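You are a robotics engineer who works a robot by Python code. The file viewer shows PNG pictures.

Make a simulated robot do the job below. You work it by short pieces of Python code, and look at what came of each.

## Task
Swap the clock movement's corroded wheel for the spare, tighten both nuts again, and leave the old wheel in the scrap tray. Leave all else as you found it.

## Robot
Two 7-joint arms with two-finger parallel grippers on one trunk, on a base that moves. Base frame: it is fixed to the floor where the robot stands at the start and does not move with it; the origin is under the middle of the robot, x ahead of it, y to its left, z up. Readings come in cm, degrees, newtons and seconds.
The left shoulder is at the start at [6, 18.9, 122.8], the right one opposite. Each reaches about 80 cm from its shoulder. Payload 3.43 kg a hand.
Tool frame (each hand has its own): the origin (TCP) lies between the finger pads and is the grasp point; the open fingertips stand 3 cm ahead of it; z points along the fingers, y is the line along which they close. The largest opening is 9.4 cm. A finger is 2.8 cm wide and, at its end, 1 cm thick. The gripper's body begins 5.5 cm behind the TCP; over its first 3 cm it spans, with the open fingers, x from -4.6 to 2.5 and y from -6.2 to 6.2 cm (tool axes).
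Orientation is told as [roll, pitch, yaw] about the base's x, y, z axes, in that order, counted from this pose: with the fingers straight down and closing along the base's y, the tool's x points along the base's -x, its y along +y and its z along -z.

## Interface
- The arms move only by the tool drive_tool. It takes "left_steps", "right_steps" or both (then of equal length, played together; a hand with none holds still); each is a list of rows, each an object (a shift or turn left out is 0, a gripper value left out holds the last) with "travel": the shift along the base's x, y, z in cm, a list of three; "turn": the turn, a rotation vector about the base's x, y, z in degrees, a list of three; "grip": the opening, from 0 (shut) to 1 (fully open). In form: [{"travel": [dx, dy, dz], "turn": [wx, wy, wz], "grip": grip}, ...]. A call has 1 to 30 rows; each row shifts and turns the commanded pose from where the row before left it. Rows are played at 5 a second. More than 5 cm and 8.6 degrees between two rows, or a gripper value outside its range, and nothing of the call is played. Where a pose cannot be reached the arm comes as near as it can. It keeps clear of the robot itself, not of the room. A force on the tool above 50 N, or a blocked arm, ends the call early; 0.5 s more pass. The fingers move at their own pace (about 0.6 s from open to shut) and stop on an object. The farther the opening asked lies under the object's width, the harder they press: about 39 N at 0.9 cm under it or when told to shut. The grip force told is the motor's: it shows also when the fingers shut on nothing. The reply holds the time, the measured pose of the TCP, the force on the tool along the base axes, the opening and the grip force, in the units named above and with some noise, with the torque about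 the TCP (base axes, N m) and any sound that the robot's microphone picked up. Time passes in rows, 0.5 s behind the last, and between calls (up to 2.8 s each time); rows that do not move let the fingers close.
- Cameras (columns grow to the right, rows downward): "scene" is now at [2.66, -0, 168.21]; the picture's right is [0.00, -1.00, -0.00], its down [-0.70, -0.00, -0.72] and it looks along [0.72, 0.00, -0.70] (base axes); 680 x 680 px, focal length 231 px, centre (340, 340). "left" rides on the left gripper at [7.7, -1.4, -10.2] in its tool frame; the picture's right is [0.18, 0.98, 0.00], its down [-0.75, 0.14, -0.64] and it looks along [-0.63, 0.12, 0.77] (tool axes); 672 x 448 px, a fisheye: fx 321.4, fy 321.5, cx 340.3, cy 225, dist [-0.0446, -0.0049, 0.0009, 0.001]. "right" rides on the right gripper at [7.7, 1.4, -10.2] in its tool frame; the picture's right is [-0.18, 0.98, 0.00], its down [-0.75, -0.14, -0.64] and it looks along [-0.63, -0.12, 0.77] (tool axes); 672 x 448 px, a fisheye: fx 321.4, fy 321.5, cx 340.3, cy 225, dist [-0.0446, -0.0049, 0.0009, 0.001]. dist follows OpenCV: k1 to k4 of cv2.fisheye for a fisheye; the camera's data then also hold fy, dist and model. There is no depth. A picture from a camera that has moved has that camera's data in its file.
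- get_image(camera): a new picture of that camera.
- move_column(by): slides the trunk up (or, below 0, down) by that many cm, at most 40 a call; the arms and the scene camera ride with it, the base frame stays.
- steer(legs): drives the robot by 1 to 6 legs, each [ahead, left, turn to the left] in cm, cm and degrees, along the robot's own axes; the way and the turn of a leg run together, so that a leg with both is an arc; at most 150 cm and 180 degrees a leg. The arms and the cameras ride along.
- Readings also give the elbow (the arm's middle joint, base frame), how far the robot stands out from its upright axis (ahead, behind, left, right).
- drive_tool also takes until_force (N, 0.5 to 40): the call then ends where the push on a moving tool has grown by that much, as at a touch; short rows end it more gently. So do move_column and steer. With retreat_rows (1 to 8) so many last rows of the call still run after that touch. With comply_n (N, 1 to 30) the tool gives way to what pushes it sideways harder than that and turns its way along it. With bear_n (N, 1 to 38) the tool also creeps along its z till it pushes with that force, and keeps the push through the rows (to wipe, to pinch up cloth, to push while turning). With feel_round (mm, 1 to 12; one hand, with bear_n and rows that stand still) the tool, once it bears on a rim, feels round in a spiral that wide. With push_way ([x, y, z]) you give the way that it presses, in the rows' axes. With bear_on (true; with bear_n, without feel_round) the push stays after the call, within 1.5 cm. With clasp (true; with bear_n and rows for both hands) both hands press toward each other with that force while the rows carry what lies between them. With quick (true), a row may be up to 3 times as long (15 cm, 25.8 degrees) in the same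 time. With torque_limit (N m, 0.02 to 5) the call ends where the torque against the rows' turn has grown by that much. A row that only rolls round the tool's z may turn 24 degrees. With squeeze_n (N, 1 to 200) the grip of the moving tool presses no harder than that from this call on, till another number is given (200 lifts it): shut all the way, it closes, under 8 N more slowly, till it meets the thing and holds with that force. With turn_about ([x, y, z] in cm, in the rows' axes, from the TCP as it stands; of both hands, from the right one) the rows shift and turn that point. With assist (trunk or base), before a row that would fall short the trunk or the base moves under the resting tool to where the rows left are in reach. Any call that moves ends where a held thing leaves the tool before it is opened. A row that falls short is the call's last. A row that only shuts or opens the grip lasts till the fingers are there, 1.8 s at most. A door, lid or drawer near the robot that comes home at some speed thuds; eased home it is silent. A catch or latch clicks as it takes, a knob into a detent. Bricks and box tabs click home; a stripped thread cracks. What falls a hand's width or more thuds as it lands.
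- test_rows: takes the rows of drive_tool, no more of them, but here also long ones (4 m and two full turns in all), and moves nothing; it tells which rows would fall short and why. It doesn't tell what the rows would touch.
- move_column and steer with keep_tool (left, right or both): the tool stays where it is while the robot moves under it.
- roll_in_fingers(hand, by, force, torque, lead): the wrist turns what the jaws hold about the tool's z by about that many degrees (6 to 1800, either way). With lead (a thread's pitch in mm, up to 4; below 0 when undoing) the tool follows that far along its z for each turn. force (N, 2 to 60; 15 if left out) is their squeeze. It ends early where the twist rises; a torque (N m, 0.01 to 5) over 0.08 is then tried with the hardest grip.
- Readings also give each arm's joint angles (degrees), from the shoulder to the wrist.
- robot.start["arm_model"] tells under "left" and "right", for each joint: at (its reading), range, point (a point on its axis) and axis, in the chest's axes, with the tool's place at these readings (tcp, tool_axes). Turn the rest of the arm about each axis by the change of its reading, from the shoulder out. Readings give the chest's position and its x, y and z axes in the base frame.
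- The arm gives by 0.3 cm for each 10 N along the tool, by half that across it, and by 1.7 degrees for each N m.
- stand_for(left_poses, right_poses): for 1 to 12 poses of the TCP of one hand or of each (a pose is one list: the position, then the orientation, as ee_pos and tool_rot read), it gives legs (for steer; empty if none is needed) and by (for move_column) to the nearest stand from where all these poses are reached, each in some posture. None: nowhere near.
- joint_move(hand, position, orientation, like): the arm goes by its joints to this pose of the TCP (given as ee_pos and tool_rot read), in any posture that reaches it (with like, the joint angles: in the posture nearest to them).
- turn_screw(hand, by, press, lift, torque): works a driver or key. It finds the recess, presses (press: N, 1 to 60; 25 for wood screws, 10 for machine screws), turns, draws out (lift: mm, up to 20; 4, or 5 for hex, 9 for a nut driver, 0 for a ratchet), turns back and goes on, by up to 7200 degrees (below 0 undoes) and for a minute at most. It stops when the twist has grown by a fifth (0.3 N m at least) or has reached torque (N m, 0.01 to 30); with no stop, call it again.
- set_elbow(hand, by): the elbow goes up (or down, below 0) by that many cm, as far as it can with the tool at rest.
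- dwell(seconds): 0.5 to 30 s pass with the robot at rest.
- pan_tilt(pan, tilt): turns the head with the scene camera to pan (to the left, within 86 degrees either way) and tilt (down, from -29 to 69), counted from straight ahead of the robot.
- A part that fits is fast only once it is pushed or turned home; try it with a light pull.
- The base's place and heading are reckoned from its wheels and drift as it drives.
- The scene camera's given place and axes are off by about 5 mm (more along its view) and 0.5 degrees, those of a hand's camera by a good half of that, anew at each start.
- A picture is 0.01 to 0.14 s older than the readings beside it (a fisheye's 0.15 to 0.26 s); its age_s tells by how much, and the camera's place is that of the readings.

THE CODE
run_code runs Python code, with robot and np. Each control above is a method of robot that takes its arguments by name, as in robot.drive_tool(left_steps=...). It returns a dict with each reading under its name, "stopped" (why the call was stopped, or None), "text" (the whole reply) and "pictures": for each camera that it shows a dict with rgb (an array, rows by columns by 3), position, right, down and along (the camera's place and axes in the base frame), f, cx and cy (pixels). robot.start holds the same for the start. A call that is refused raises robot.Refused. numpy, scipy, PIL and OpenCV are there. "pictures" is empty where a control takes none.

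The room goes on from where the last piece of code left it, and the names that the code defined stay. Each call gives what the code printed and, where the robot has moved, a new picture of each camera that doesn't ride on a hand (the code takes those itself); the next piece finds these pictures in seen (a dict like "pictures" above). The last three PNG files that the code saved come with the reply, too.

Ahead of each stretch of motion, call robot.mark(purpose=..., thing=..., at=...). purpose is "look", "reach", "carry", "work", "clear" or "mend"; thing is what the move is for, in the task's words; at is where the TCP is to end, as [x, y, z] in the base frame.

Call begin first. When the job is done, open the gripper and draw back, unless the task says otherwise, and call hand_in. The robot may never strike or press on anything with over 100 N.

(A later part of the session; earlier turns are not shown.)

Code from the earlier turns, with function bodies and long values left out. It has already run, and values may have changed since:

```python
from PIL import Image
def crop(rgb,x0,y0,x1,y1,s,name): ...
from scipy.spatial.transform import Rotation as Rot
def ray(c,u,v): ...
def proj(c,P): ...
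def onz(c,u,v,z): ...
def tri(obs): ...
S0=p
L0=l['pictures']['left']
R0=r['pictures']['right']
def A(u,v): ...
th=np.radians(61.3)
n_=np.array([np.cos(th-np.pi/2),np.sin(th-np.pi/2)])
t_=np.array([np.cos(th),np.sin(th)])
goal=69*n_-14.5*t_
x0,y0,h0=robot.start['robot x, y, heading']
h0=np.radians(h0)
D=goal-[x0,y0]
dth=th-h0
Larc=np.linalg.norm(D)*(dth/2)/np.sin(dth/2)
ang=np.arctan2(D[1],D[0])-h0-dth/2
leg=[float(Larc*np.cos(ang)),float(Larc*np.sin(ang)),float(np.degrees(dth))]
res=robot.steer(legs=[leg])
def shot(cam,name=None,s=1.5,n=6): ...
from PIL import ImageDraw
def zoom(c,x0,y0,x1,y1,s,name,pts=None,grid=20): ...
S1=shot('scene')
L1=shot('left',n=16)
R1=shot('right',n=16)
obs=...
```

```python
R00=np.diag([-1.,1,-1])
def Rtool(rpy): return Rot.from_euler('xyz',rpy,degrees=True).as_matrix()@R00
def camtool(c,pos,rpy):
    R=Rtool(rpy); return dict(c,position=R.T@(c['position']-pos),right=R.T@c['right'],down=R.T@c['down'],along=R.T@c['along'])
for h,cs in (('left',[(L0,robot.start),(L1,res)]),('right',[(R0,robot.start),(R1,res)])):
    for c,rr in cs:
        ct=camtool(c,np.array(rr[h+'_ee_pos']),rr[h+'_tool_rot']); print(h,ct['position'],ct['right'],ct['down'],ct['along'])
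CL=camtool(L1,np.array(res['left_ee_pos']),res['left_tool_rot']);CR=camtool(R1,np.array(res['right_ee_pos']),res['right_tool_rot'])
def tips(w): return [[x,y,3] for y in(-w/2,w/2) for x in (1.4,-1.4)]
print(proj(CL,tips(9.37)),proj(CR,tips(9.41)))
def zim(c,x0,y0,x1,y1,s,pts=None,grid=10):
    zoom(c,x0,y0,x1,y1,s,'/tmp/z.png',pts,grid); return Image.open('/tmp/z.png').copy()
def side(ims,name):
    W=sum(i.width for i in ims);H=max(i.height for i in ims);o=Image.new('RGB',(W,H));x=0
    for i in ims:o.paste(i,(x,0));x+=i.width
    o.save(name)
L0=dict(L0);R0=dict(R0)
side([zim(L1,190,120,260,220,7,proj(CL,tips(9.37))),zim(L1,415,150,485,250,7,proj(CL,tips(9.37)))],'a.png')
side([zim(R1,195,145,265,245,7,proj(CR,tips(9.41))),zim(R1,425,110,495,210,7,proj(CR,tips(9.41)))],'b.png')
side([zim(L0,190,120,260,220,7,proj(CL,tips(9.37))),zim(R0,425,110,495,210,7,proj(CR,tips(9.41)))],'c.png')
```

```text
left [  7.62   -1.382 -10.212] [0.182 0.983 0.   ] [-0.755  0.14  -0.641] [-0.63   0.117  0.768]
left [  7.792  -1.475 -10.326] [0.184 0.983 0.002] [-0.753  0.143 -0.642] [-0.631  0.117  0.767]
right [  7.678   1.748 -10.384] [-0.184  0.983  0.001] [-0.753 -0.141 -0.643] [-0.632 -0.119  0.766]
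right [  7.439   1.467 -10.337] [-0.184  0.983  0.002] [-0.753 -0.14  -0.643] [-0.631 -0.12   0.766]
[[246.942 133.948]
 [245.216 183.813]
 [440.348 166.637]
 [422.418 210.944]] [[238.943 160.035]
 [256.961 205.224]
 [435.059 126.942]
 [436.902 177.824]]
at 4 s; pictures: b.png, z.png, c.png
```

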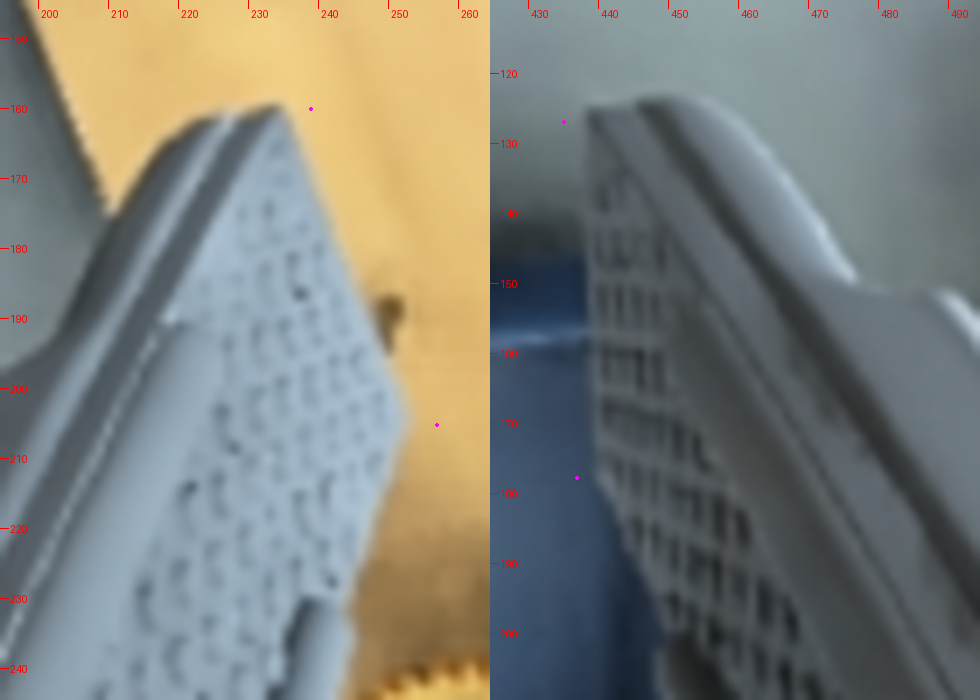

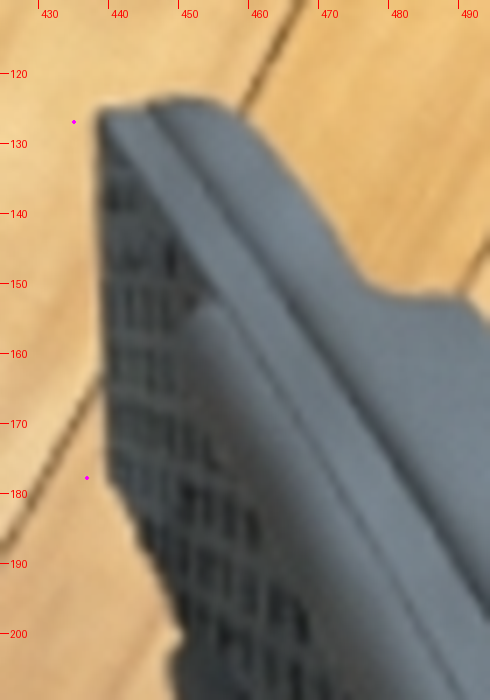

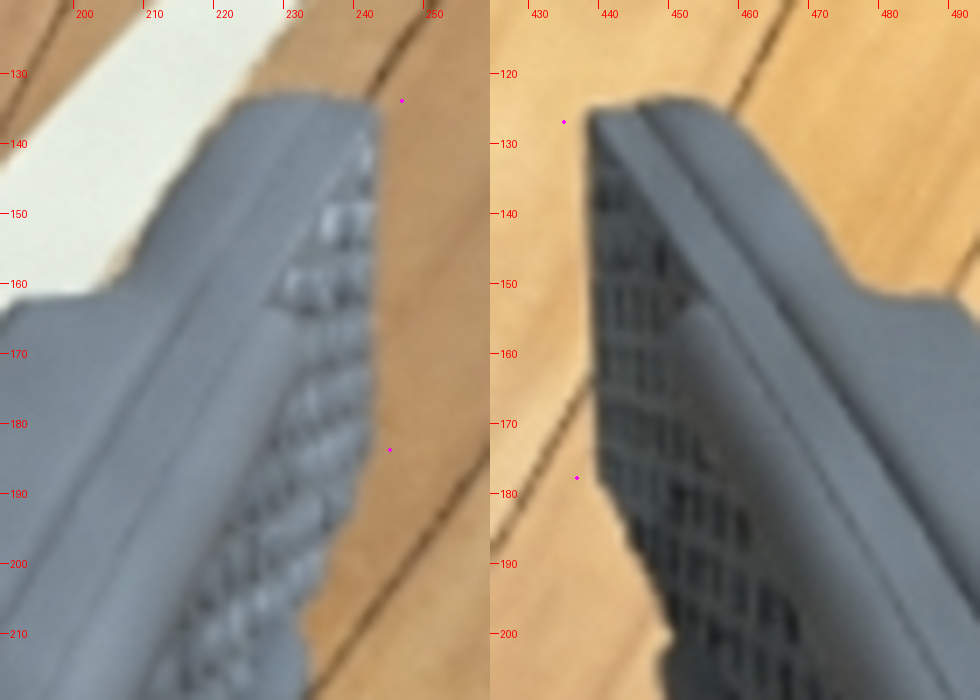

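```python
g=robot.get_image(camera='left'); print(g['text'],g['taken'])
d=robot.dwell(seconds=0.5)
print(d['left_ee_pos'],d['right_ee_pos'],d['left_tool_rot'],d['right_tool_rot'],d['robot x, y, heading'],d['chest position'])
l2=shot('left',n=1);r2=shot('right',n=1)
print(L1['position'],l2['position'],R1['position'],r2['position'])
for k in('right','down','along'): print(np.round(L1[k]*1e4),np.round(l2[k]*1e4),np.round(R1[k]*1e4),np.round(r2[k]*1e4))
obs2={'spin1 top':[(L1,59.7,79.3),(R1,220.4,130.5)],'spin1 foot':[(L1,68,74.3),(R1,227,122.3)],'sparetop':[(L1,62.7,188.8),(R1,263.5,275.5)],'sparedisc':[(L1,71.5,179),(R1,267.3,258.5)],
'strip c':[(L1,52.3,54.3),(R1,182,100)],'woodR bot':[(L1,266,82),(R1,525,96.5)],'tablecorner':[(L1,425,14),(R1,616,13.5)]}
for k,o in obs2.items(): print(k,tri(o))
print('far nut',onz(S1,327.7,380.7,91.8),'near',onz(S1,315.8,429.6,91.8), onz(S0,*A(381,590),91.8),onz(S0,*A(600,714),91.8))
for n,uv,z in [('orange top',(355.5,379),90),('purple top',(340,360.5),90),('green top',(316.5,356.5),90),('orange base',(355,390.5),82.5),('sign',(368.5,382.5),82.5)]: print(n,onz(S1,*uv,z))
print(tri([(S1,355.5,379),(S0,*A(430,507))]))
zoom(R1,320,130,470,270,6,'a.png');zoom(L1,105,100,215,210,7,'b.png')
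```

```text
taken 
[60.55, -11.16, 102.2] [80.83, -23.32, 97.11] [0.0, 0.1, 61.6] [0.0, 0.1, 61.6] [53.98, -45.42, 61.7] [54.03, -45.42, 122.8]
[ 57.99 -18.58 112.55] [ 58.13 -18.61 112.4 ] [ 75.93 -29.08 107.43] [ 76.01 -29.22 107.48]
[-9522.  3054.   -18.] [-9519.  3064.    17.] [-7768.  6296.   -24.] [-7764.  6302.   -10.]
[2334. 7315. 6406.] [2364. 7307. 6405.] [4820. 5972. 6412.] [4838. 5971. 6399.]
[ 1969.  6096. -7678.] [ 1950.  6100. -7680.] [ 4052.  4970. -7674.] [ 4038.  4963. -7685.]
spin1 top (array([ 89.114, -27.815,  85.117]), [array([ 0.4, -1.9]), array([0.3, 2.9])])
spin1 foot (array([ 89.   , -27.837,  83.571]), [array([ 0.3, -1.7]), array([0.3, 2.5])])
sparetop (array([ 96.251, -15.831,  87.813]), [array([ 0.7, -2. ]), array([-0.2,  2.9])])
sparedisc (array([ 96.13 , -15.893,  85.662]), [array([ 0.7, -2.1]), array([-0.1,  2.9])])
strip c (array([ 90.342, -32.167,  83.64 ]), [array([ 0.2, -1.7]), array([0.5, 2.5])])
woodR bot (array([ 66.983, -13.949,  82.35 ]), [array([ 0.4, -1.4]), array([0. , 1.6])])
tablecorner (array([ 50.466, -16.276,  81.716]), [array([ 0.8, -3. ]), array([0. , 2.8])])
far nut [76.871  7.514 91.8  ] near [64.455 -8.651 91.8  ] [75.9    7.908 91.8  ] [63.888 -8.099 91.8  ]
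orange top [87.885  4.031 90.   ]
purple top [87.004 15.914 90.   ]
green top [78.775 23.035 90.   ]
orange base [87.689  3.435 82.5  ]
sign [95.164  4.17  82.5  ]
(array([88.289,  4.617, 88.993]), [array([0. , 0.1]), array([-0., -0.])])
at 5 s; pictures: scene, a.png, b.png
```

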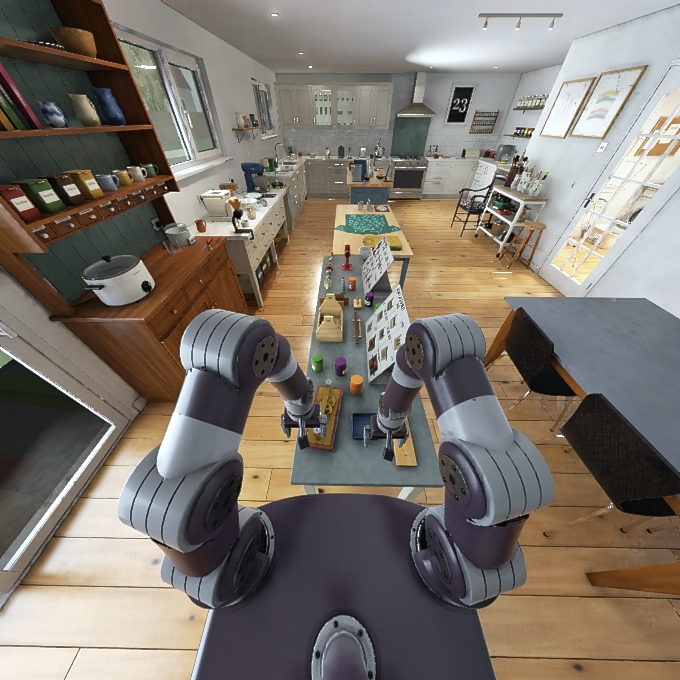

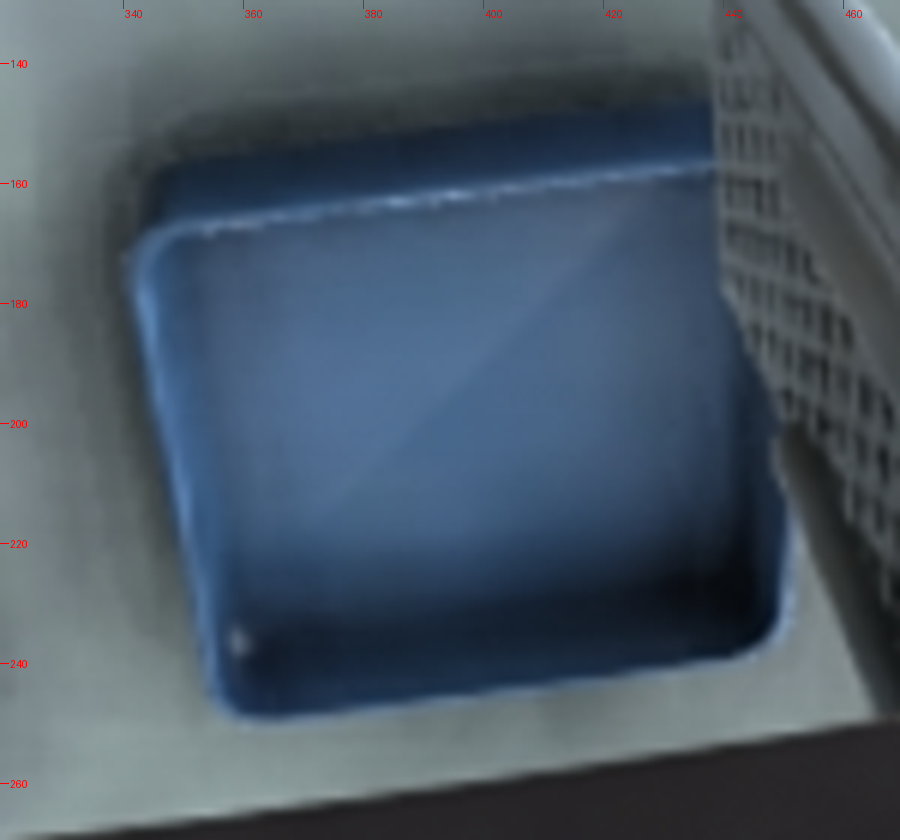

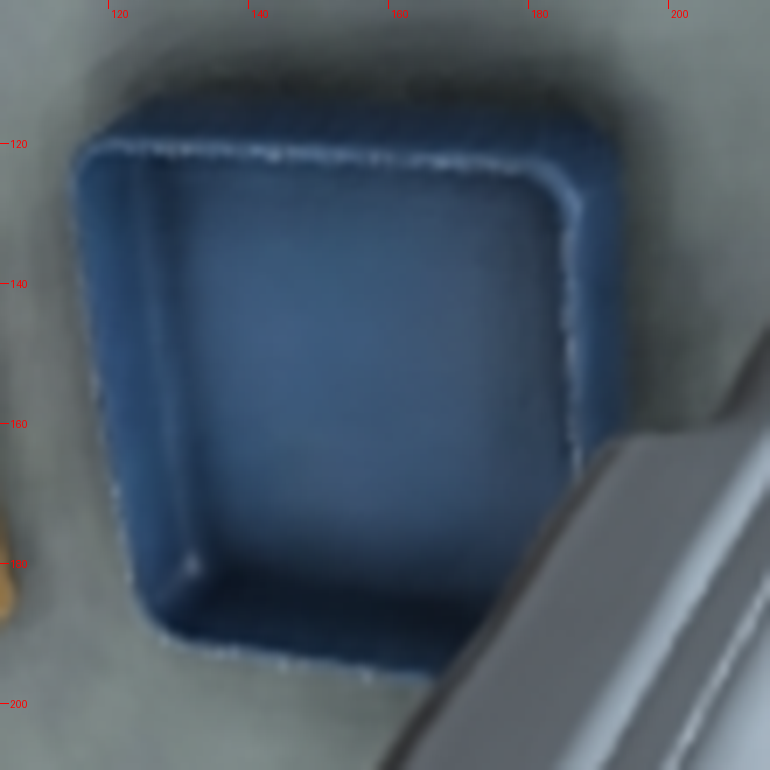

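```python
YAW=52.3
O=np.array([64.5,-8.3,0]); U=np.array([np.cos(np.radians(YAW)),np.sin(np.radians(YAW)),0]); V=np.array([-U[1],U[0],0]); Z=np.array([0,0,1.])
MW=np.c_[U,V,Z]
def W(u,v,z): return O+u*U+v*V+z*Z
def toW(P): return (np.array(P)-O)@MW
ZT=82.35
for n,c,uv,z in [('edge',L1,(425,14),ZT),('edge',L1,(378.5,178),ZT),('edge',L1,(345,280),ZT),('end',L1,(380,1),ZT),('woodL',L1,(373,121),84.4),('woodL2',L1,(305,276),84.4),('woodR',R1,(537,104),84.4),
 ('tray1',R1,(341,168),84.2),('tray2',R1,(356,250),84.2),('tray3',R1,(451,238),84.2),('tray4',L1,(186,123),84.2),('tray1L',L1,(114,120),84.2),('tray2L',L1,(125,191),84.2),('far',S1,(327.7,380.7),91.8),('orange',S1,(355.5,379),89),('green',S1,(316.5,356.5),89),('purple',S1,(340,360.5),89),('spin2',R1,(250.5,188),83.6),
 ('woodfarL',S1,(317.5,384),84.4),('woodfarR',S1,(342,387.5),84.4)]:
    print(n,toW(onz(c,*uv,z)))
for k,o in {**obs,**obs2}.items(): print(k,toW(tri(o)[0]))
cmd={'left':dict(p=np.array([60.47,-11.12,102.22]),yaw=61.6,g=1.0),'right':dict(p=np.array([80.79,-23.28,97.1]),yaw=61.6,g=1.0)}
from scipy.interpolate import PchipInterpolator
def path(h,wps,vmax=3.5,wmax=8.0,n=None,g_at=(0,1)):
    """wps: list of (pos,yaw); smooth curve through them, eased at both ends"""
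    c=cmd[h]; P=np.array([np.r_[c['p'],c['yaw']]]+[np.r_[w[0],w[1]] for w in wps])
    d=np.maximum(np.linalg.norm(np.diff(P[:,:3],axis=0),axis=1)/vmax,np.abs(np.diff(P[:,3]))/wmax)+1e-6
    s=np.r_[0,np.cumsum(d)]; f=PchipInterpolator(s,P)
    def mk(n):
        w=np.minimum(1,np.minimum(np.arange(n)+.7,n-np.arange(n)-.3)/2.2); t=np.r_[0,np.cumsum(w)]/w.sum()
        return f(t*s[-1])
    if n is None:
        n=max(1,int(np.ceil(s[-1])))
        while True:
            Q=mk(n);D=np.diff(Q,axis=0)
            if np.linalg.norm(D[:,:3],axis=1).max()<=min(4.9,vmax*1.25) and np.abs(D[:,3]).max()<=8.5: break
            n+=1
    return mk(n)
def rows(Q,g0=None,g1=None,g_at=(0,1)):
    D=np.diff(Q,axis=0); out=[]
    for i,d in enumerate(D):
        r={'travel':[float(x) for x in d[:3]],'turn':[0,0,float(d[3])]}
        if g1 is not None:
            f=np.clip(((i+1)/len(D)-g_at[0])/(g_at[1]-g_at[0]),0,1); r['grip']=float(g0+(g1-g0)*f)
        out.append(r)
    return out
log=[]
def show(r,hs=('left','right')):
    log.append((r,{h:dict(cmd[h],p=cmd[h]['p'].copy()) for h in cmd}))
    print('t',r['clock'],'stopped',r['stopped'])
    for h in hs: print(h,'W',toW(r[h+'_ee_pos']),'cmd',toW(cmd[h]['p']),'rot',r[h+'_tool_rot'],round(cmd[h]['yaw'],1),'F',r[h+'_ft_force'],'M',r[h+'_moment'],'w',r[h+'_gripper_width'],r[h+'_gripper_force'],'q',r[h+'_joint angles'])
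    known=('clock','left_','right_','trunk','robot x','stands','chest','head')
    for ln in r['text'].split('\n'):
        if not ln.startswith(known): print('  >',ln)
def go(left=None,right=None,test=False,hold=0,**kw):
    """left/right: dict(wps=[...],g=,g_at=,vmax=)"""
    sp={h:s for h,s in (('left',left),('right',right)) if s}
    n=max(len(path(h,s['wps'],s.get('vmax',3.5)))-1 for h,s in sp.items())
    a={};ends={}
    for h,s in sp.items():
        Q=path(h,s['wps'],s.get('vmax',3.5),n=n); a[h+'_steps']=rows(Q,cmd[h]['g'],s.get('g'),s.get('g_at',(0,1)))+[{} for _ in range(hold)]; ends[h]=Q[-1]
    if test:
        print(n,robot.test_rows(**a)['text']); return
    r=robot.drive_tool(**a,**kw)
    for h,s in sp.items():
        if r['stopped'] is None: cmd[h]['p']=ends[h][:3].copy();cmd[h]['yaw']=ends[h][3]
        else: cmd[h]['p']=np.array(r[h+'_ee_pos']);cmd[h]['yaw']=r[h+'_tool_rot'][2]
        if s.get('g') is not None: cmd[h]['g']=s['g']
    show(r,tuple(sp)); return r
print(toW(cmd['left']['p']),toW(cmd['right']['p']))
go(left=dict(wps=[(W(0,0,97),YAW)],g=0.45),test=True)
go(left=dict(wps=[(W(20,0,94),YAW)],g=0.45),test=True)
```

```text
edge [-14.517   6.127  82.35 ]
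edge [ 3.801  9.06  82.35 ]
edge [21.097 11.567 82.35 ]
end [-13.935   1.894  82.35 ]
woodL [-2.901  5.387 84.4  ]
woodL2 [19.944  5.41  84.4  ]
woodR [-3.15  -5.368 84.4  ]
tray1 [  3.8   -22.056  84.2  ]
tray2 [ 13.277 -20.746  84.2  ]
tray3 [ 11.923 -10.981  84.2  ]
tray4 [  2.833 -12.412  84.2  ]
tray1L [  4.407 -22.2    84.2  ]
tray2L [ 14.22  -20.808  84.2  ]
far [20.078 -0.118 91.8  ]
orange [ 24.792 -10.924  89.   ]
green [34.378  8.146 89.   ]
purple [33.768 -2.859 89.   ]
spin2 [  5.89  -30.347  83.6  ]
woodfarL [22.824  5.244 84.4  ]
woodfarR [22.79  -5.549 84.4  ]
nutN [ 0.032  0.018 91.802]
pin1 [ 3.753 -0.013 90.483]
pin2 [ 7.071  0.005 90.457]
pin3 [10.847  0.039 90.434]
plateR [-1.843 -4.621 84.836]
plateL [-1.826  4.499 84.666]
spin1 top [ -0.389 -31.409  85.117]
spin1 foot [ -0.476 -31.333  83.571]
sparetop [ 13.458 -29.728  87.813]
sparedisc [ 13.335 -29.67   85.662]
strip c [ -3.082 -35.042  83.64 ]
woodR bot [-2.952 -5.419 82.35 ]
tablecorner [-14.893   6.226  81.716]
[ -4.696   1.464 102.22 ] [ -1.891 -22.05   97.1  ]
3 every row is in reach
8 every row is in reach
at 5 s; pictures: scene
```

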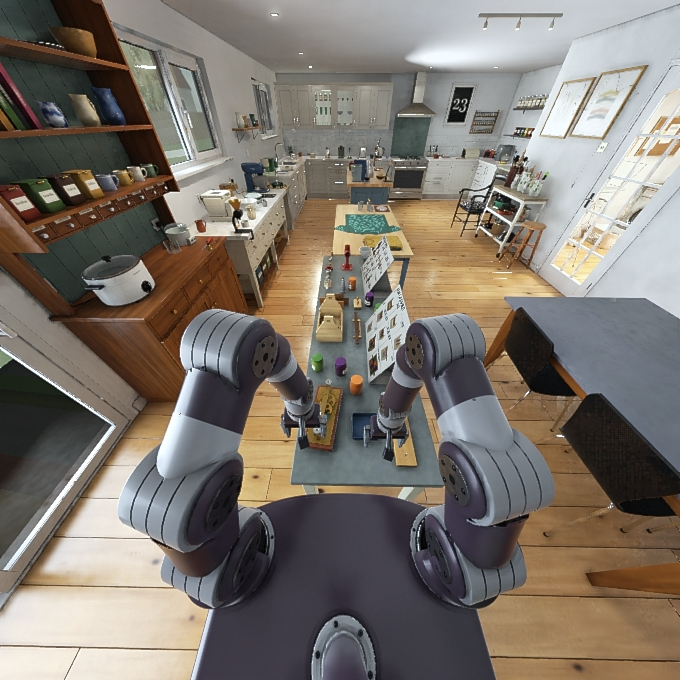

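```python
robot.mark(purpose='reach',thing='near nut',at=list(W(0,0,93.7)))
r=go(left=dict(wps=[(W(0,0,96),YAW)],g=0.45,vmax=2.2))
L2=shot('left','l.png',n=12);R2=shot('right',n=12)
zoom(L2,250,110,420,280,5,'a.png');zoom(R2,520,110,672,300,5,'b.png')
```

```text
t 6.1 stopped None
left W [-0.095 -0.237 95.94 ] cmd [ 0.  0. 96.] rot [-0.2, 0.1, 52.4] 52.3 F [0.6, 0.2, 0.0] M [0.03, 0.02, 0.0] w 4.19 0.0 q [-18.3, 29.4, 29.4, 106.7, 0.7, 14.6, 8.4]
  > left joints allow a turn about the tool's z of: [180.0, -160.0]
at 6 s; pictures: scene, l.png, a.png, b.png
```

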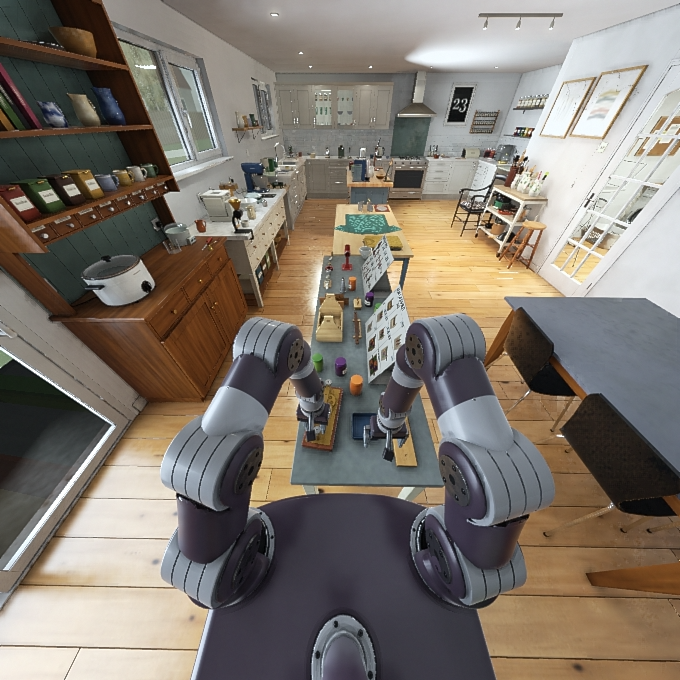

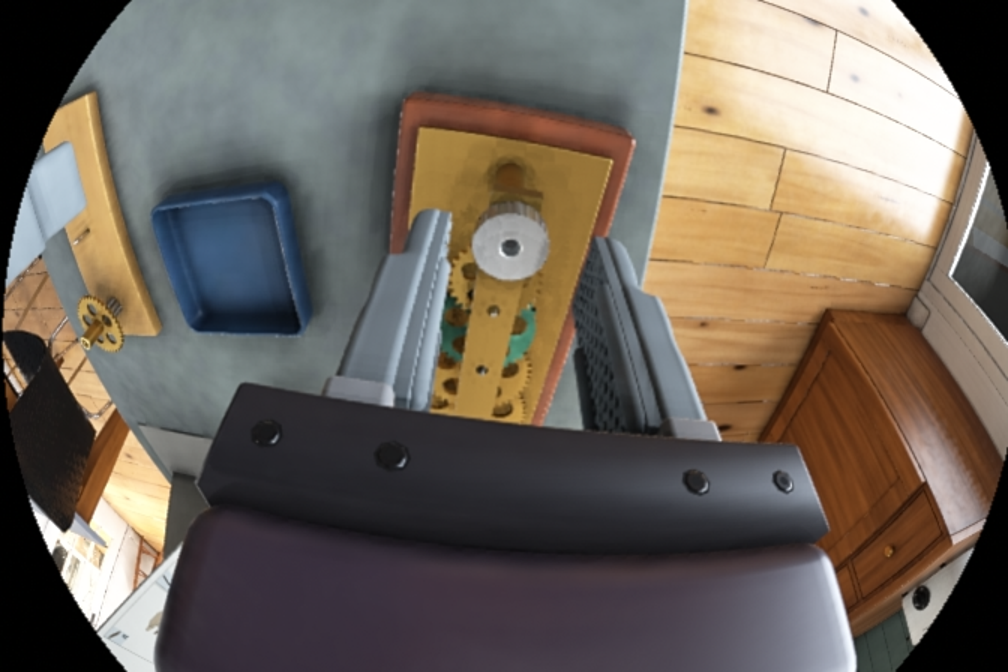

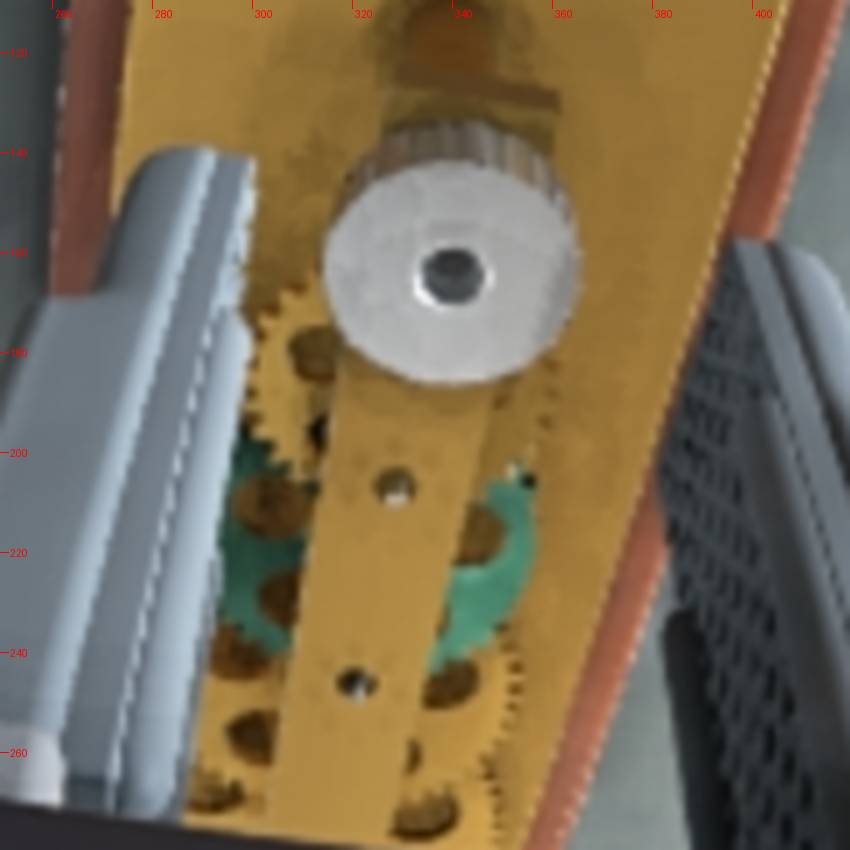

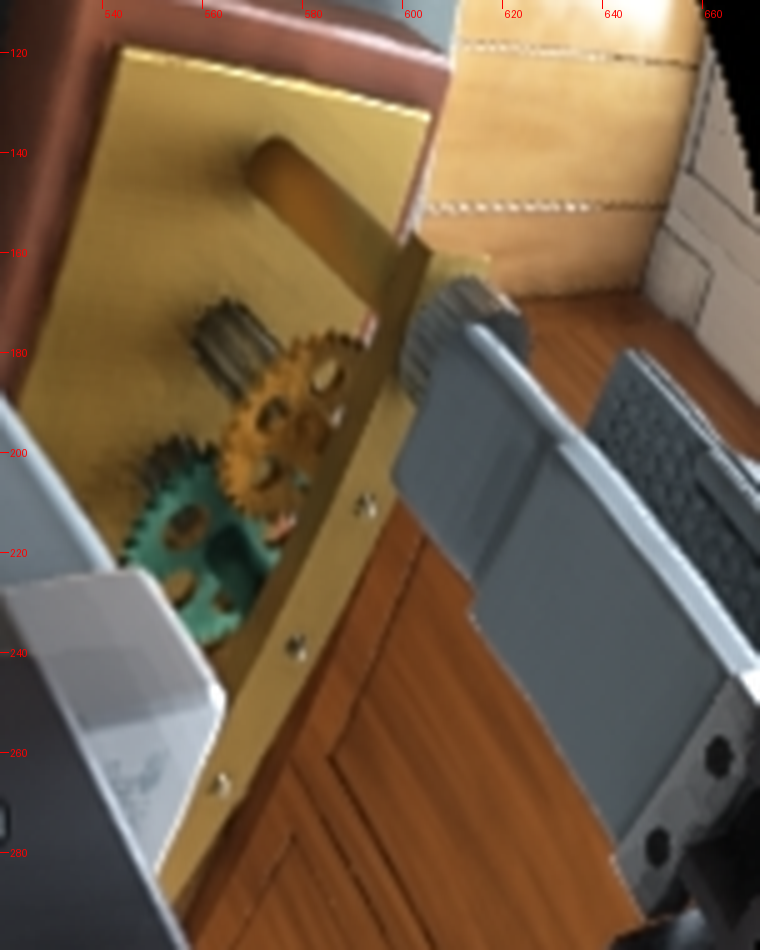

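```python
from scipy.ndimage import map_coordinates, gaussian_filter1d, spline_filter
from scipy.optimize import least_squares
def samp(c,uv):
    if 'sp' not in c: c['sp']=[spline_filter(c['rgb'][:,:,k].astype(float)) for k in range(3)]
    return np.stack([map_coordinates(c['sp'][k],[uv[...,1],uv[...,0]],order=3,prefilter=False) for k in range(3)],-1)
def edges(c,uv,nrm,search=3,wt=None):
    s=np.arange(-search-1.5,search+1.51,0.1)
    pr=samp(c,uv[:,None,:]+nrm[:,None,:]*s[None,:,None])
    g=gaussian_filter1d(pr,5,axis=1,order=1)*10
    m=np.linalg.norm(g,axis=2) if wt is None else g@np.array(wt,float)
    m[:,np.abs(s)>search]=-1e9
    i=m.argmax(1); return uv+nrm*s[i][:,None], m.max(1)
def normals(uv,uv2):
    t=uv2-uv; t/=np.linalg.norm(t,axis=1)[:,None]; return np.c_[t[:,1],-t[:,0]]
def circ(P,r,a): return P+r*(np.cos(a)[:,None]*U+np.sin(a)[:,None]*V)
def fit_circle(c,P,r,arcs=((0,360),),search=3,wt=None,fixr=False,it=3,step=4):
    P=np.array(P,float); a=np.radians(np.concatenate([np.arange(x,y,step) for x,y in arcs]))
    for k in range(it):
        uv=proj(c,circ(P,r,a)); nr=normals(uv,proj(c,circ(P,r,a+.01)))
        if np.mean(np.sum(nr*(uv-proj(c,P)),1))<0: nr=-nr
        e,m=edges(c,uv,nr,search if k==0 else min(search,1.5),wt)
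        X=np.array([onz(c,*q,P[2]) for q in e])
        f=lambda x: np.hypot(X[:,0]-x[0],X[:,1]-x[1])-(r if fixr else x[2])
        s=least_squares(f,[P[0],P[1],r],loss='cauchy',f_scale=0.015); P[:2]=s.x[:2]; r=r if fixr else s.x[2]
    return P,r,e,np.median(np.abs(s.fun))
def fit_line(c,a,b,search=2.5,wt=None,n=40):
    da,db=ray(c,*a),ray(c,*b); t=np.linspace(0,1,n)[:,None]
    for k in range(2):
        uv=proj(c,c['position']+da*(1-t)+db*t); nr=normals(uv,proj(c,c['position']+da*(1-t-.01)+db*(t+.01)))
        e,m=edges(c,uv,nr,search if k==0 else 1.2,wt); D=np.array([ray(c,*q) for q in e]); w=np.ones(n)
        for _ in range(6):
            N=np.linalg.svd(D*w[:,None])[2][-1]; rs=D@N*321; w=1/np.sqrt(1+(rs/.3)**2)
        da=da-N*(da@N);db=db-N*(db@N)
    return N,e
def corner(c,k,a,b,f0=0.08,**kw):
    k=np.array(k,float);a=np.array(a,float);b=np.array(b,float)
    N1,e1=fit_line(c,k+(a-k)*f0,a,**kw);N2,e2=fit_line(c,k+(b-k)*f0,b,**kw)
    d=np.cross(N1,N2); d*=np.sign(d@c['along']); return proj(c,c['position']+d),np.r_[e1,e2]
F={}
def show_pts(c,pts,name,s=6,m=12):
    pts=np.atleast_2d(pts);x0,y0=np.maximum(0,pts.min(0)-m).astype(int);x1,y1=(pts.max(0)+m).astype(int)
    s=min(s,1100/(x1-x0),1100/(y1-y0)); zoom(c,x0,y0,x1,y1,s,name,pts)
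pp=[]
P,rn,e,md=fit_circle(L2,onz(L2,339.7,164.3,91.8),1.28);print(toW(P),rn,md);pp.append(e);F['L2']={'nutN':proj(L2,P)}
k,e=corner(L2,(278.5,84.5),(330,91),(272.5,135));pp.append(e);F['L2']['plateR']=k
k,e=corner(L2,(407.3,105.3),(360,96.5),(394,152));pp.append(e);F['L2']['plateL']=k
F['L2'].update(pin1=np.array([328.3,206.7]),pin2=np.array([320.5,246.1]))
show_pts(L2,np.vstack(pp),'a.png',7)
pp=[]
P,rn,e,md=fit_circle(L1,onz(L1,299.3,169.8,91.8),1.28);print(toW(P),rn,md);pp.append(e);F['L1']={'nutN':proj(L1,P)}
k,e=corner(L1,(265.3,102),(310,114),(255,145));pp.append(e);F['L1']['plateR']=k
k,e=corner(L1,(359.8,129.6),(322,117.5),(341,178));pp.append(e);F['L1']['plateL']=k
F['L1'].update(pin1=np.array([288.7,198]),pin2=np.array([280,226.4]),pin3=np.array([272,254.2]))
print(F)
side([zim(L2,280,130,320,200,10),zim(L2,370,145,410,215,10)],'b.png')
side([zim(L1,225,120,265,200,9),zim(L1,415,155,465,235,9)],'c.png')
```

```text
[ 0.229 -0.243 91.8  ] 1.3161035607403389 0.009757354939248009
[ 0.191  0.04  91.8  ] 1.3258084238669192 0.008572986528024962
{'L2': {'nutN': array([339.928, 164.917]), 'plateR': array([278.734,  84.026]), 'plateL': array([408.646, 106.271]), 'pin1': array([328.3, 206.7]), 'pin2': array([320.5, 246.1])}, 'L1': {'nutN': array([299.501, 170.05 ]), 'plateR': array([265.848, 102.215]), 'plateL': array([360.489, 130.506]), 'pin1': array([288.7, 198. ]), 'pin2': array([280. , 226.4]), 'pin3': array([272. , 254.2])}}
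at 6 s; pictures: b.png, z.png, c.png
```

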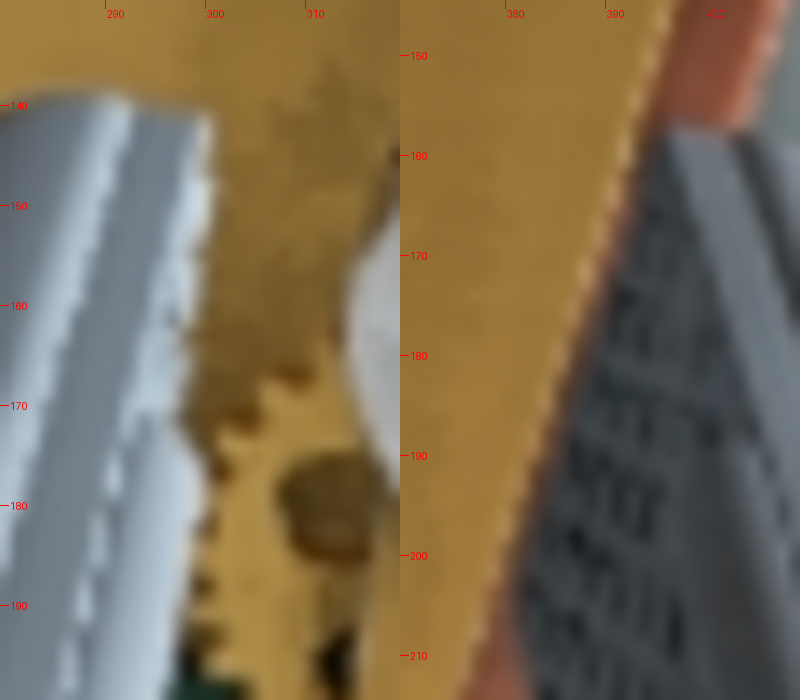

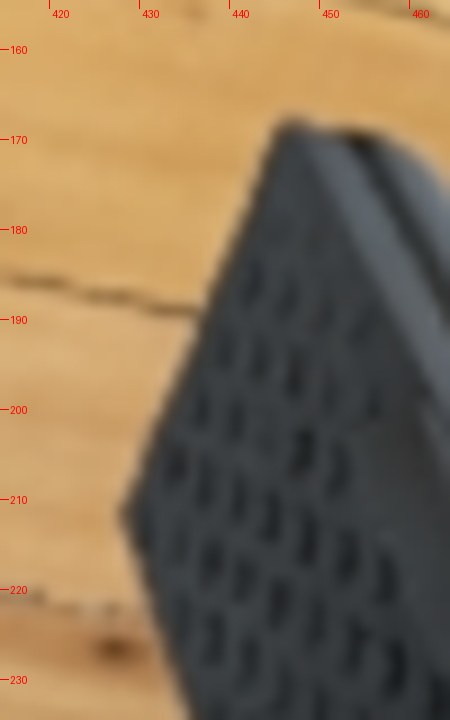

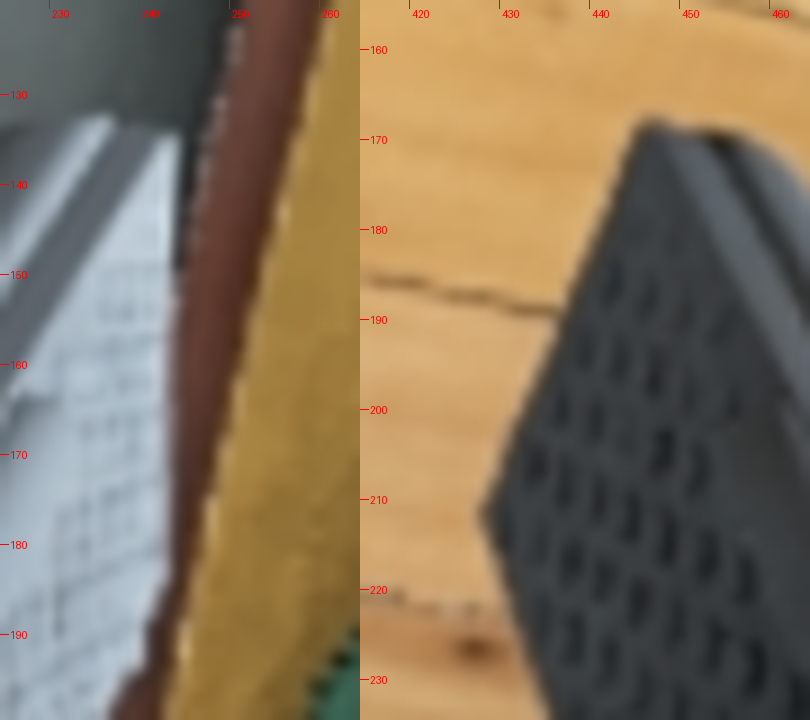

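```python
def zim(c,x0,y0,x1,y1,s,pts=None,grid=10):
    x0,y0,x1,y1=map(int,(x0,y0,x1,y1))
    im=Image.fromarray(c['rgb']).crop((x0,y0,x1,y1)).resize((int((x1-x0)*s),int((y1-y0)*s)),Image.LANCZOS); d=ImageDraw.Draw(im)
    if grid:
        for x in range((x0//grid+1)*grid,x1,grid): X=(x-x0+.5)*s; d.line([(X,0),(X,8)],fill=(255,0,0)); d.text((X+2,8),str(x),fill=(255,0,0))
        for y in range((y0//grid+1)*grid,y1,grid): Y=(y-y0+.5)*s; d.line([(0,Y),(8,Y)],fill=(255,0,0)); d.text((10,Y-5),str(y),fill=(255,0,0))
    if pts is not None:
        for u,v in np.atleast_2d(pts):
            X=(u-x0+.5)*s;Y=(v-y0+.5)*s; d.ellipse([X-1.2,Y-1.2,X+1.2,Y+1.2],fill=(255,0,255))
    return im
pp=[]
P,rn,e,md=fit_circle(R1,onz(R1,615.3,184.8,91.8),1.31,arcs=((20,200),(250,330)),search=2);print(toW(P),rn,md);pp.append(e);F['R1']={'nutN':proj(R1,P)}
k,e=corner(R1,(543,118.8),(590,128),(525,183));pp.append(e);F['R1']['plateR']=k
F['R1'].update(plateL=np.array([605.3,131.9]),pin1=np.array([591.7,211.0]),pin2=np.array([578.2,238.8]),pin3=np.array([563.0,266.2]))
show_pts(R1,np.vstack(pp),'a.png',7)
def nominal(h):
    s=1 if h=='left' else -1
    r_=np.array([0.1835*s,0.983,0]);a_=np.array([-0.631,0.118*s,0.7667]);r_/=np.linalg.norm(r_);a_-=r_*(a_@r_);a_/=np.linalg.norm(a_)
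    return np.array([7.7,-1.4*s,-10.2]),np.c_[r_,np.cross(a_,r_),a_]
MOUNT={'left':np.zeros(6),'right':np.zeros(6)}
INTR={k:L1[k] for k in('f','fy','cx','cy','dist','model')}
def camT(h,m=None):
    m=MOUNT[h] if m is None else m; p0,Rc=nominal(h); return p0+m[:3],Rot.from_rotvec(np.radians(m[3:])).as_matrix()@Rc
def mkcam(h,pos,R,m=None):
    pc,Rc=camT(h,m); Rw=R@Rc; return dict(INTR,position=pos+R@pc,right=Rw[:,0],down=Rw[:,1],along=Rw[:,2])
VIEW={}
def addview(name,h,c,cm,rd):
    VIEW[name]=dict(h=h,c=c,p=np.array(cm['p'],float),yaw=cm['yaw'],rd=np.array(rd[h+'_ee_pos']),rot=np.array(rd[h+'_tool_rot']),x=np.zeros(6)); F.setdefault(name,{})
def pose(name,x=None):
    v=VIEW[name];x=v['x'] if x is None else x
    return v['p']+x[:3],Rot.from_rotvec(np.radians(x[3:])).as_matrix()@Rtool([0,0,v['yaw']])
def cam(name):
    v=VIEW[name]; o=mkcam(v['h'],*pose(name)); o['rgb']=v['c']['rgb']; 
    if 'sp' in v['c']: o['sp']=v['c']['sp']
    return o
addview('L1','left',L1,dict(p=[60.47,-11.12,102.22],yaw=61.6),res);addview('R1','right',R1,cmd['right'],res);addview('L2','left',L2,cmd['left'],r)
FING=[('left',9.37,1,-1,244.6,134.3),('left',9.37,-1,-1,243.4,183.5),('left',9.37,1,1,445.3,167.3),('left',9.37,-1,1,427.8,211.5),
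('left',4.21,1,-1,300.7,140.9),('left',4.21,1,1,394.6,156.7),('left',4.21,-1,1,381,203.5),
('right',9.41,1,-1,234.7,159.3),('right',9.41,-1,-1,252.7,204),('right',9.41,1,1,438.3,124.8),('right',9.41,-1,1,439.7,178)]
PT={k:tri(o)[0] for k,o in obs.items()}
SIG={}; CONS=[]; FG=np.array([1.4,0.15,3.0])
def BA(verbose=True):
    global FG
    vs=list(VIEW); ks=[k for k in PT if any(k in F[v] for v in vs)]
    x0=np.r_[MOUNT['left'],MOUNT['right'],FG,np.concatenate([VIEW[v]['x'] for v in vs]),np.concatenate([PT[k] for k in ks])]
    def f(x,dbg=False):
        M={'left':x[:6],'right':x[6:12]};fg=x[12:15];X=x[15:15+6*len(vs)].reshape(-1,6);Pd=dict(zip(ks,x[15+6*len(vs):].reshape(-1,3)));o=[]
        for h in M: o+=[M[h][:3]/0.2,M[h][3:]/0.25]
        o.append((fg-[1.4,0.15,3.0])/[0.05,0.1,0.04])
        for h in M:
            fs=[q for q in FING if q[0]==h]; c=mkcam(h,np.zeros(3),np.eye(3),M[h])
            rs=proj(c,[[q[2]*fg[0],q[3]*(q[1]/2+fg[1]),fg[2]] for q in fs])-np.array([q[4:] for q in fs]); o.append(rs.ravel()/0.5)
            if dbg: print(h,'fing',np.round(rs,1).tolist())
        for v,xv in zip(vs,X):
            w=VIEW[v]; sp,sr=w.get('sig',(0.08,0.15)); o+=[xv[:3]/sp,xv[3:]/sr]
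            kk=[k for k in F[v] if k in Pd]
            if not kk: continue
            c=mkcam(w['h'],*pose(v,xv),M[w['h']]); rs=np.atleast_2d(proj(c,[Pd[k] for k in kk]))-np.array([F[v][k] for k in kk])
            o.append((rs/np.array([SIG.get((v,k),SIG.get(k,0.3)) for k in kk])[:,None]).ravel())
            if dbg: print(v,'x',np.round(xv[:3]@MW,2),np.round(xv[3:]@MW,2),{k:np.round(q,1).tolist() for k,q in zip(kk,rs) if np.abs(q).max()>0.45})
        for cfn in CONS:
            try: o.append(np.atleast_1d(cfn(Pd)))
            except KeyError: pass
        o.append(np.concatenate([(Pd[k]-PT[k])/5 for k in ks]))
        return np.concatenate(o)
    s=least_squares(f,x0,loss='soft_l1',f_scale=2,x_scale=0.1);x=s.x
    MOUNT['left']=x[:6];MOUNT['right']=x[6:12];FG=x[12:15]
    for v,xv in zip(vs,x[15:15+6*len(vs)].reshape(-1,6)): VIEW[v]['x']=xv
    for k,q in zip(ks,x[15+6*len(vs):].reshape(-1,3)): PT[k]=q
    if verbose:
        f(x,True); print('cost',s.cost,'mount',MOUNT,FG)
        print({k:np.round(toW(PT[k]),2).tolist() for k in ks})
CONS.append(lambda P:(P['plateR'][2]-P['plateL'][2])/0.02)
CONS.append(lambda P:np.array([P['pin1'][2]-P['pin2'][2],P['pin3'][2]-P['pin2'][2]])/0.02)
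BA()
def rel(name,P):
    p_,R_=pose(name); return (np.array(P)-p_)@MW
print('nut from TCP',rel('L2',PT['nutN']), fit_circle(cam('L2'),PT['nutN'],1.31)[1])
```

```text
[-0.1   -0.022 91.8  ] 1.3167064452363568 0.022162986308295274
left fing [[0.3, -0.3], [0.0, 0.3], [-0.0, -0.0], [-0.5, -0.1], [-0.3, -0.1], [0.8, 0.1], [-0.3, 0.2]]
right fing [[-0.0, 0.1], [0.1, 0.4], [-0.0, 0.4], [-0.0, -2.1]]
L1 x [-0.    0.01 -0.01] [0.01 0.02 0.03] {}
R1 x [ 0.05 -0.01  0.04] [ 0.14 -0.1  -0.1 ] {}
L2 x [-0.04 -0.01 -0.02] [-0.01  0.07  0.01] {}
cost 16.67150400677464 mount {'left': array([-0.098, -0.131,  0.088,  0.037,  0.176,  0.142]), 'right': array([-0.394, -0.004,  0.108, -0.071, -0.322, -0.119])} [1.372 0.097 2.992]
{'nutN': [0.11, -0.13, 91.88], 'pin1': [3.79, -0.17, 90.56], 'pin2': [7.08, -0.17, 90.56], 'pin3': [10.79, -0.16, 90.56], 'plateR': [-1.69, -4.65, 84.9], 'plateL': [-1.72, 4.37, 84.89]}
nut from TCP [ 0.153 -0.12  -4.094] 1.2937328952594842
at 6 s; pictures: a.png
```

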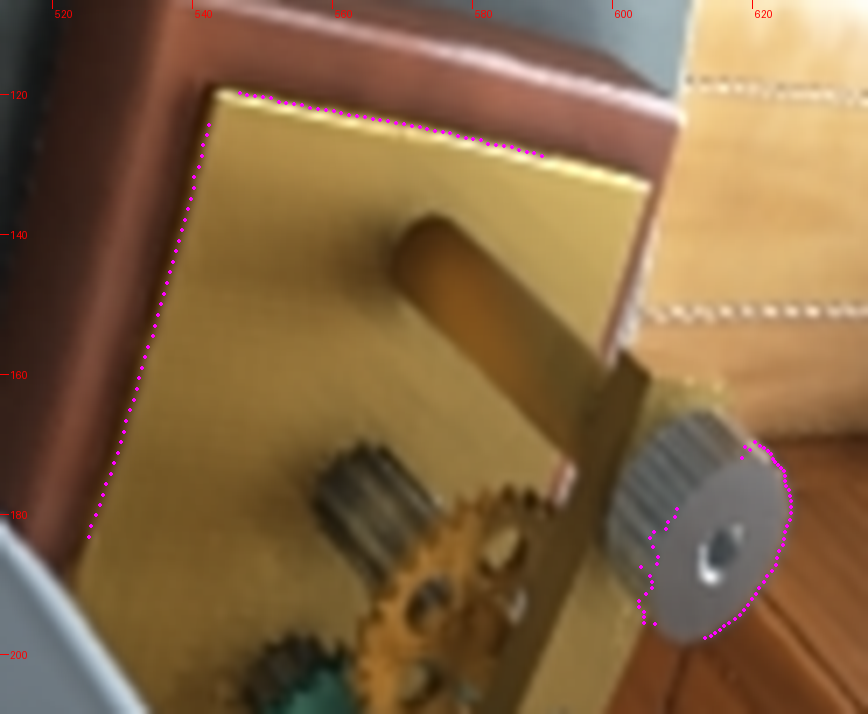

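```python
cL2=cam('L2');cR1=cam('R1');cL1=cam('L1')
for n,o in {'br top R':[(cL2,328.5,126.3),(cR1,604.8,160.7)],'br bot R':[(cL2,329,122),(cR1,601.3,156.5)],'br top L':[(cL2,361.5,132),(cR1,616.8,161.3)]}.items():
    P,rs=tri(o);print(n,toW(P),rs)
for h_ in (0.8,1.0,1.2):
    print(h_,proj(cL2,PT['nutN']-1.3*U-h_*Z),proj(cR1,PT['nutN']-1.3*V-h_*Z))
side([zim(L2,310,110,375,170,9),zim(R1,585,148,635,208,9)],'a.png')
```

```text
br top R [-1.208 -0.993 90.373] [array([-0.2,  1. ]), array([ 0.1, -0.7])]
br bot R [-1.255 -0.989 89.821] [array([-0.2,  0.8]), array([ 0.1, -0.5])]
br top L [-1.28   0.771 90.391] [array([ 0. , -0.2]), array([-0. ,  0.1])]
0.8 [344.652 135.618] [601.474 178.309]
1.0 [344.606 134.076] [600.164 176.905]
1.2 [344.56  132.568] [598.859 175.517]
at 6 s; pictures: a.png
```

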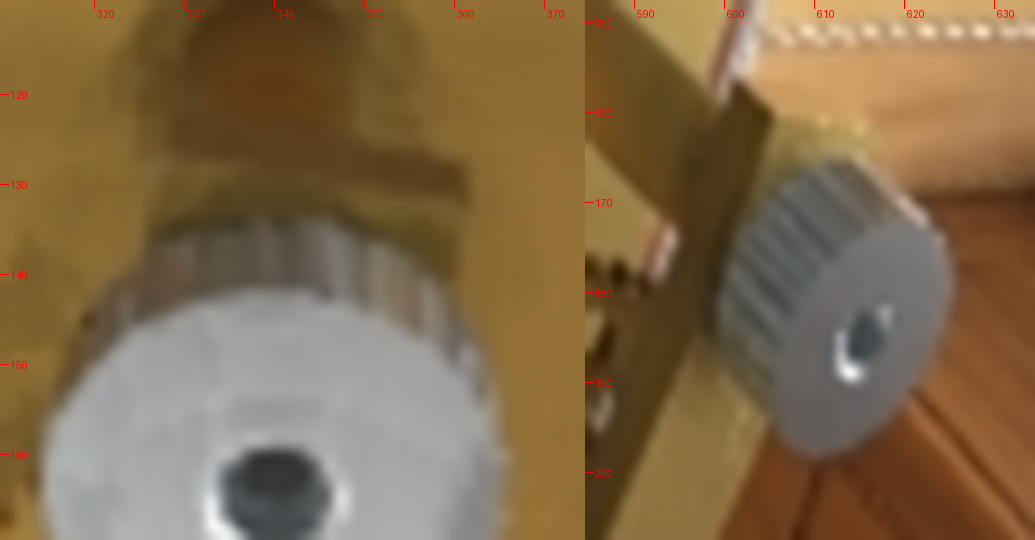

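```python
r=go(left=dict(wps=[(cmd['left']['p']+0.15*U-0.12*V-2.12*Z,YAW)],g=0.36,vmax=1.2))
L3=shot('left',n=12);R3=shot('right',n=12);addview('L3','left',L3,cmd['left'],r)
def auto(name,plate=True):
    c=cam(name);out=[]
    for k,sg in (('plateR',1),('plateL',-1)):
        P=PT[k]
        try:
            q,e=corner(c,proj(c,P),proj(c,P+sg*2.5*V),proj(c,P+2.0*U)); F[name][k]=q;out.append(e)
        except Exception as ex: print(k,ex)
    return np.vstack(out)
c=cam('L3');e0=auto('L3')
P,rn,e,md=fit_circle(c,PT['nutN'],1.3);print(toW(P),rn,md);F['L3']['nutN']=proj(c,P)
show_pts(L3,np.r_[e0,e,proj(c,[PT['pin1'],PT['pin2']])],'a.png');zoom(R3,560,130,672,250,7,'b.png')
BA();print(rel('L3',PT['nutN']))
```

```text
t 7.5 stopped None
left W [ 0.011 -0.194 93.96 ] cmd [ 0.15 -0.12 93.88] rot [-0.2, 0.2, 52.4] 52.3 F [-0.1, 0.3, 0.9] M [0.02, -0.02, -0.03] w 3.38 0.1 q [-18.3, 32.7, 30.5, 104.5, 0.9, 12.4, 8.3]
  > left joints allow a turn about the tool's z of: [180.0, -160.0]
[ 0.186 -0.174 91.883] 1.2987223664393093 0.008988574132150262
left fing [[0.3, -0.3], [0.1, 0.3], [0.0, 0.0], [-0.5, -0.1], [-0.4, -0.1], [0.8, 0.1], [-0.3, 0.3]]
right fing [[-0.0, 0.1], [0.2, 0.4], [-0.0, 0.4], [-0.0, -2.1]]
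L1 x [ 0.01 -0.   -0.01] [0.02 0.01 0.  ] {}
R1 x [ 0.05 -0.    0.04] [ 0.15 -0.1  -0.12] {}
L2 x [-0.03 -0.02 -0.01] [-0.    0.07 -0.02] {}
L3 x [-0.03  0.03 -0.03] [-0.03 -0.01  0.06] {}
cost 17.35706750089254 mount {'left': array([-0.09 , -0.126,  0.09 ,  0.058,  0.148,  0.143]), 'right': array([-0.391, -0.004,  0.108, -0.081, -0.335, -0.106])} [1.373 0.097 2.992]
{'nutN': [0.12, -0.15, 91.92], 'pin1': [3.79, -0.19, 90.59], 'pin2': [7.08, -0.19, 90.59], 'pin3': [10.79, -0.18, 90.59], 'plateR': [-1.69, -4.66, 84.94], 'plateL': [-1.7, 4.35, 84.93]}
[-0.003 -0.06  -1.938]
at 8 s; pictures: scene, a.png, b.png
```

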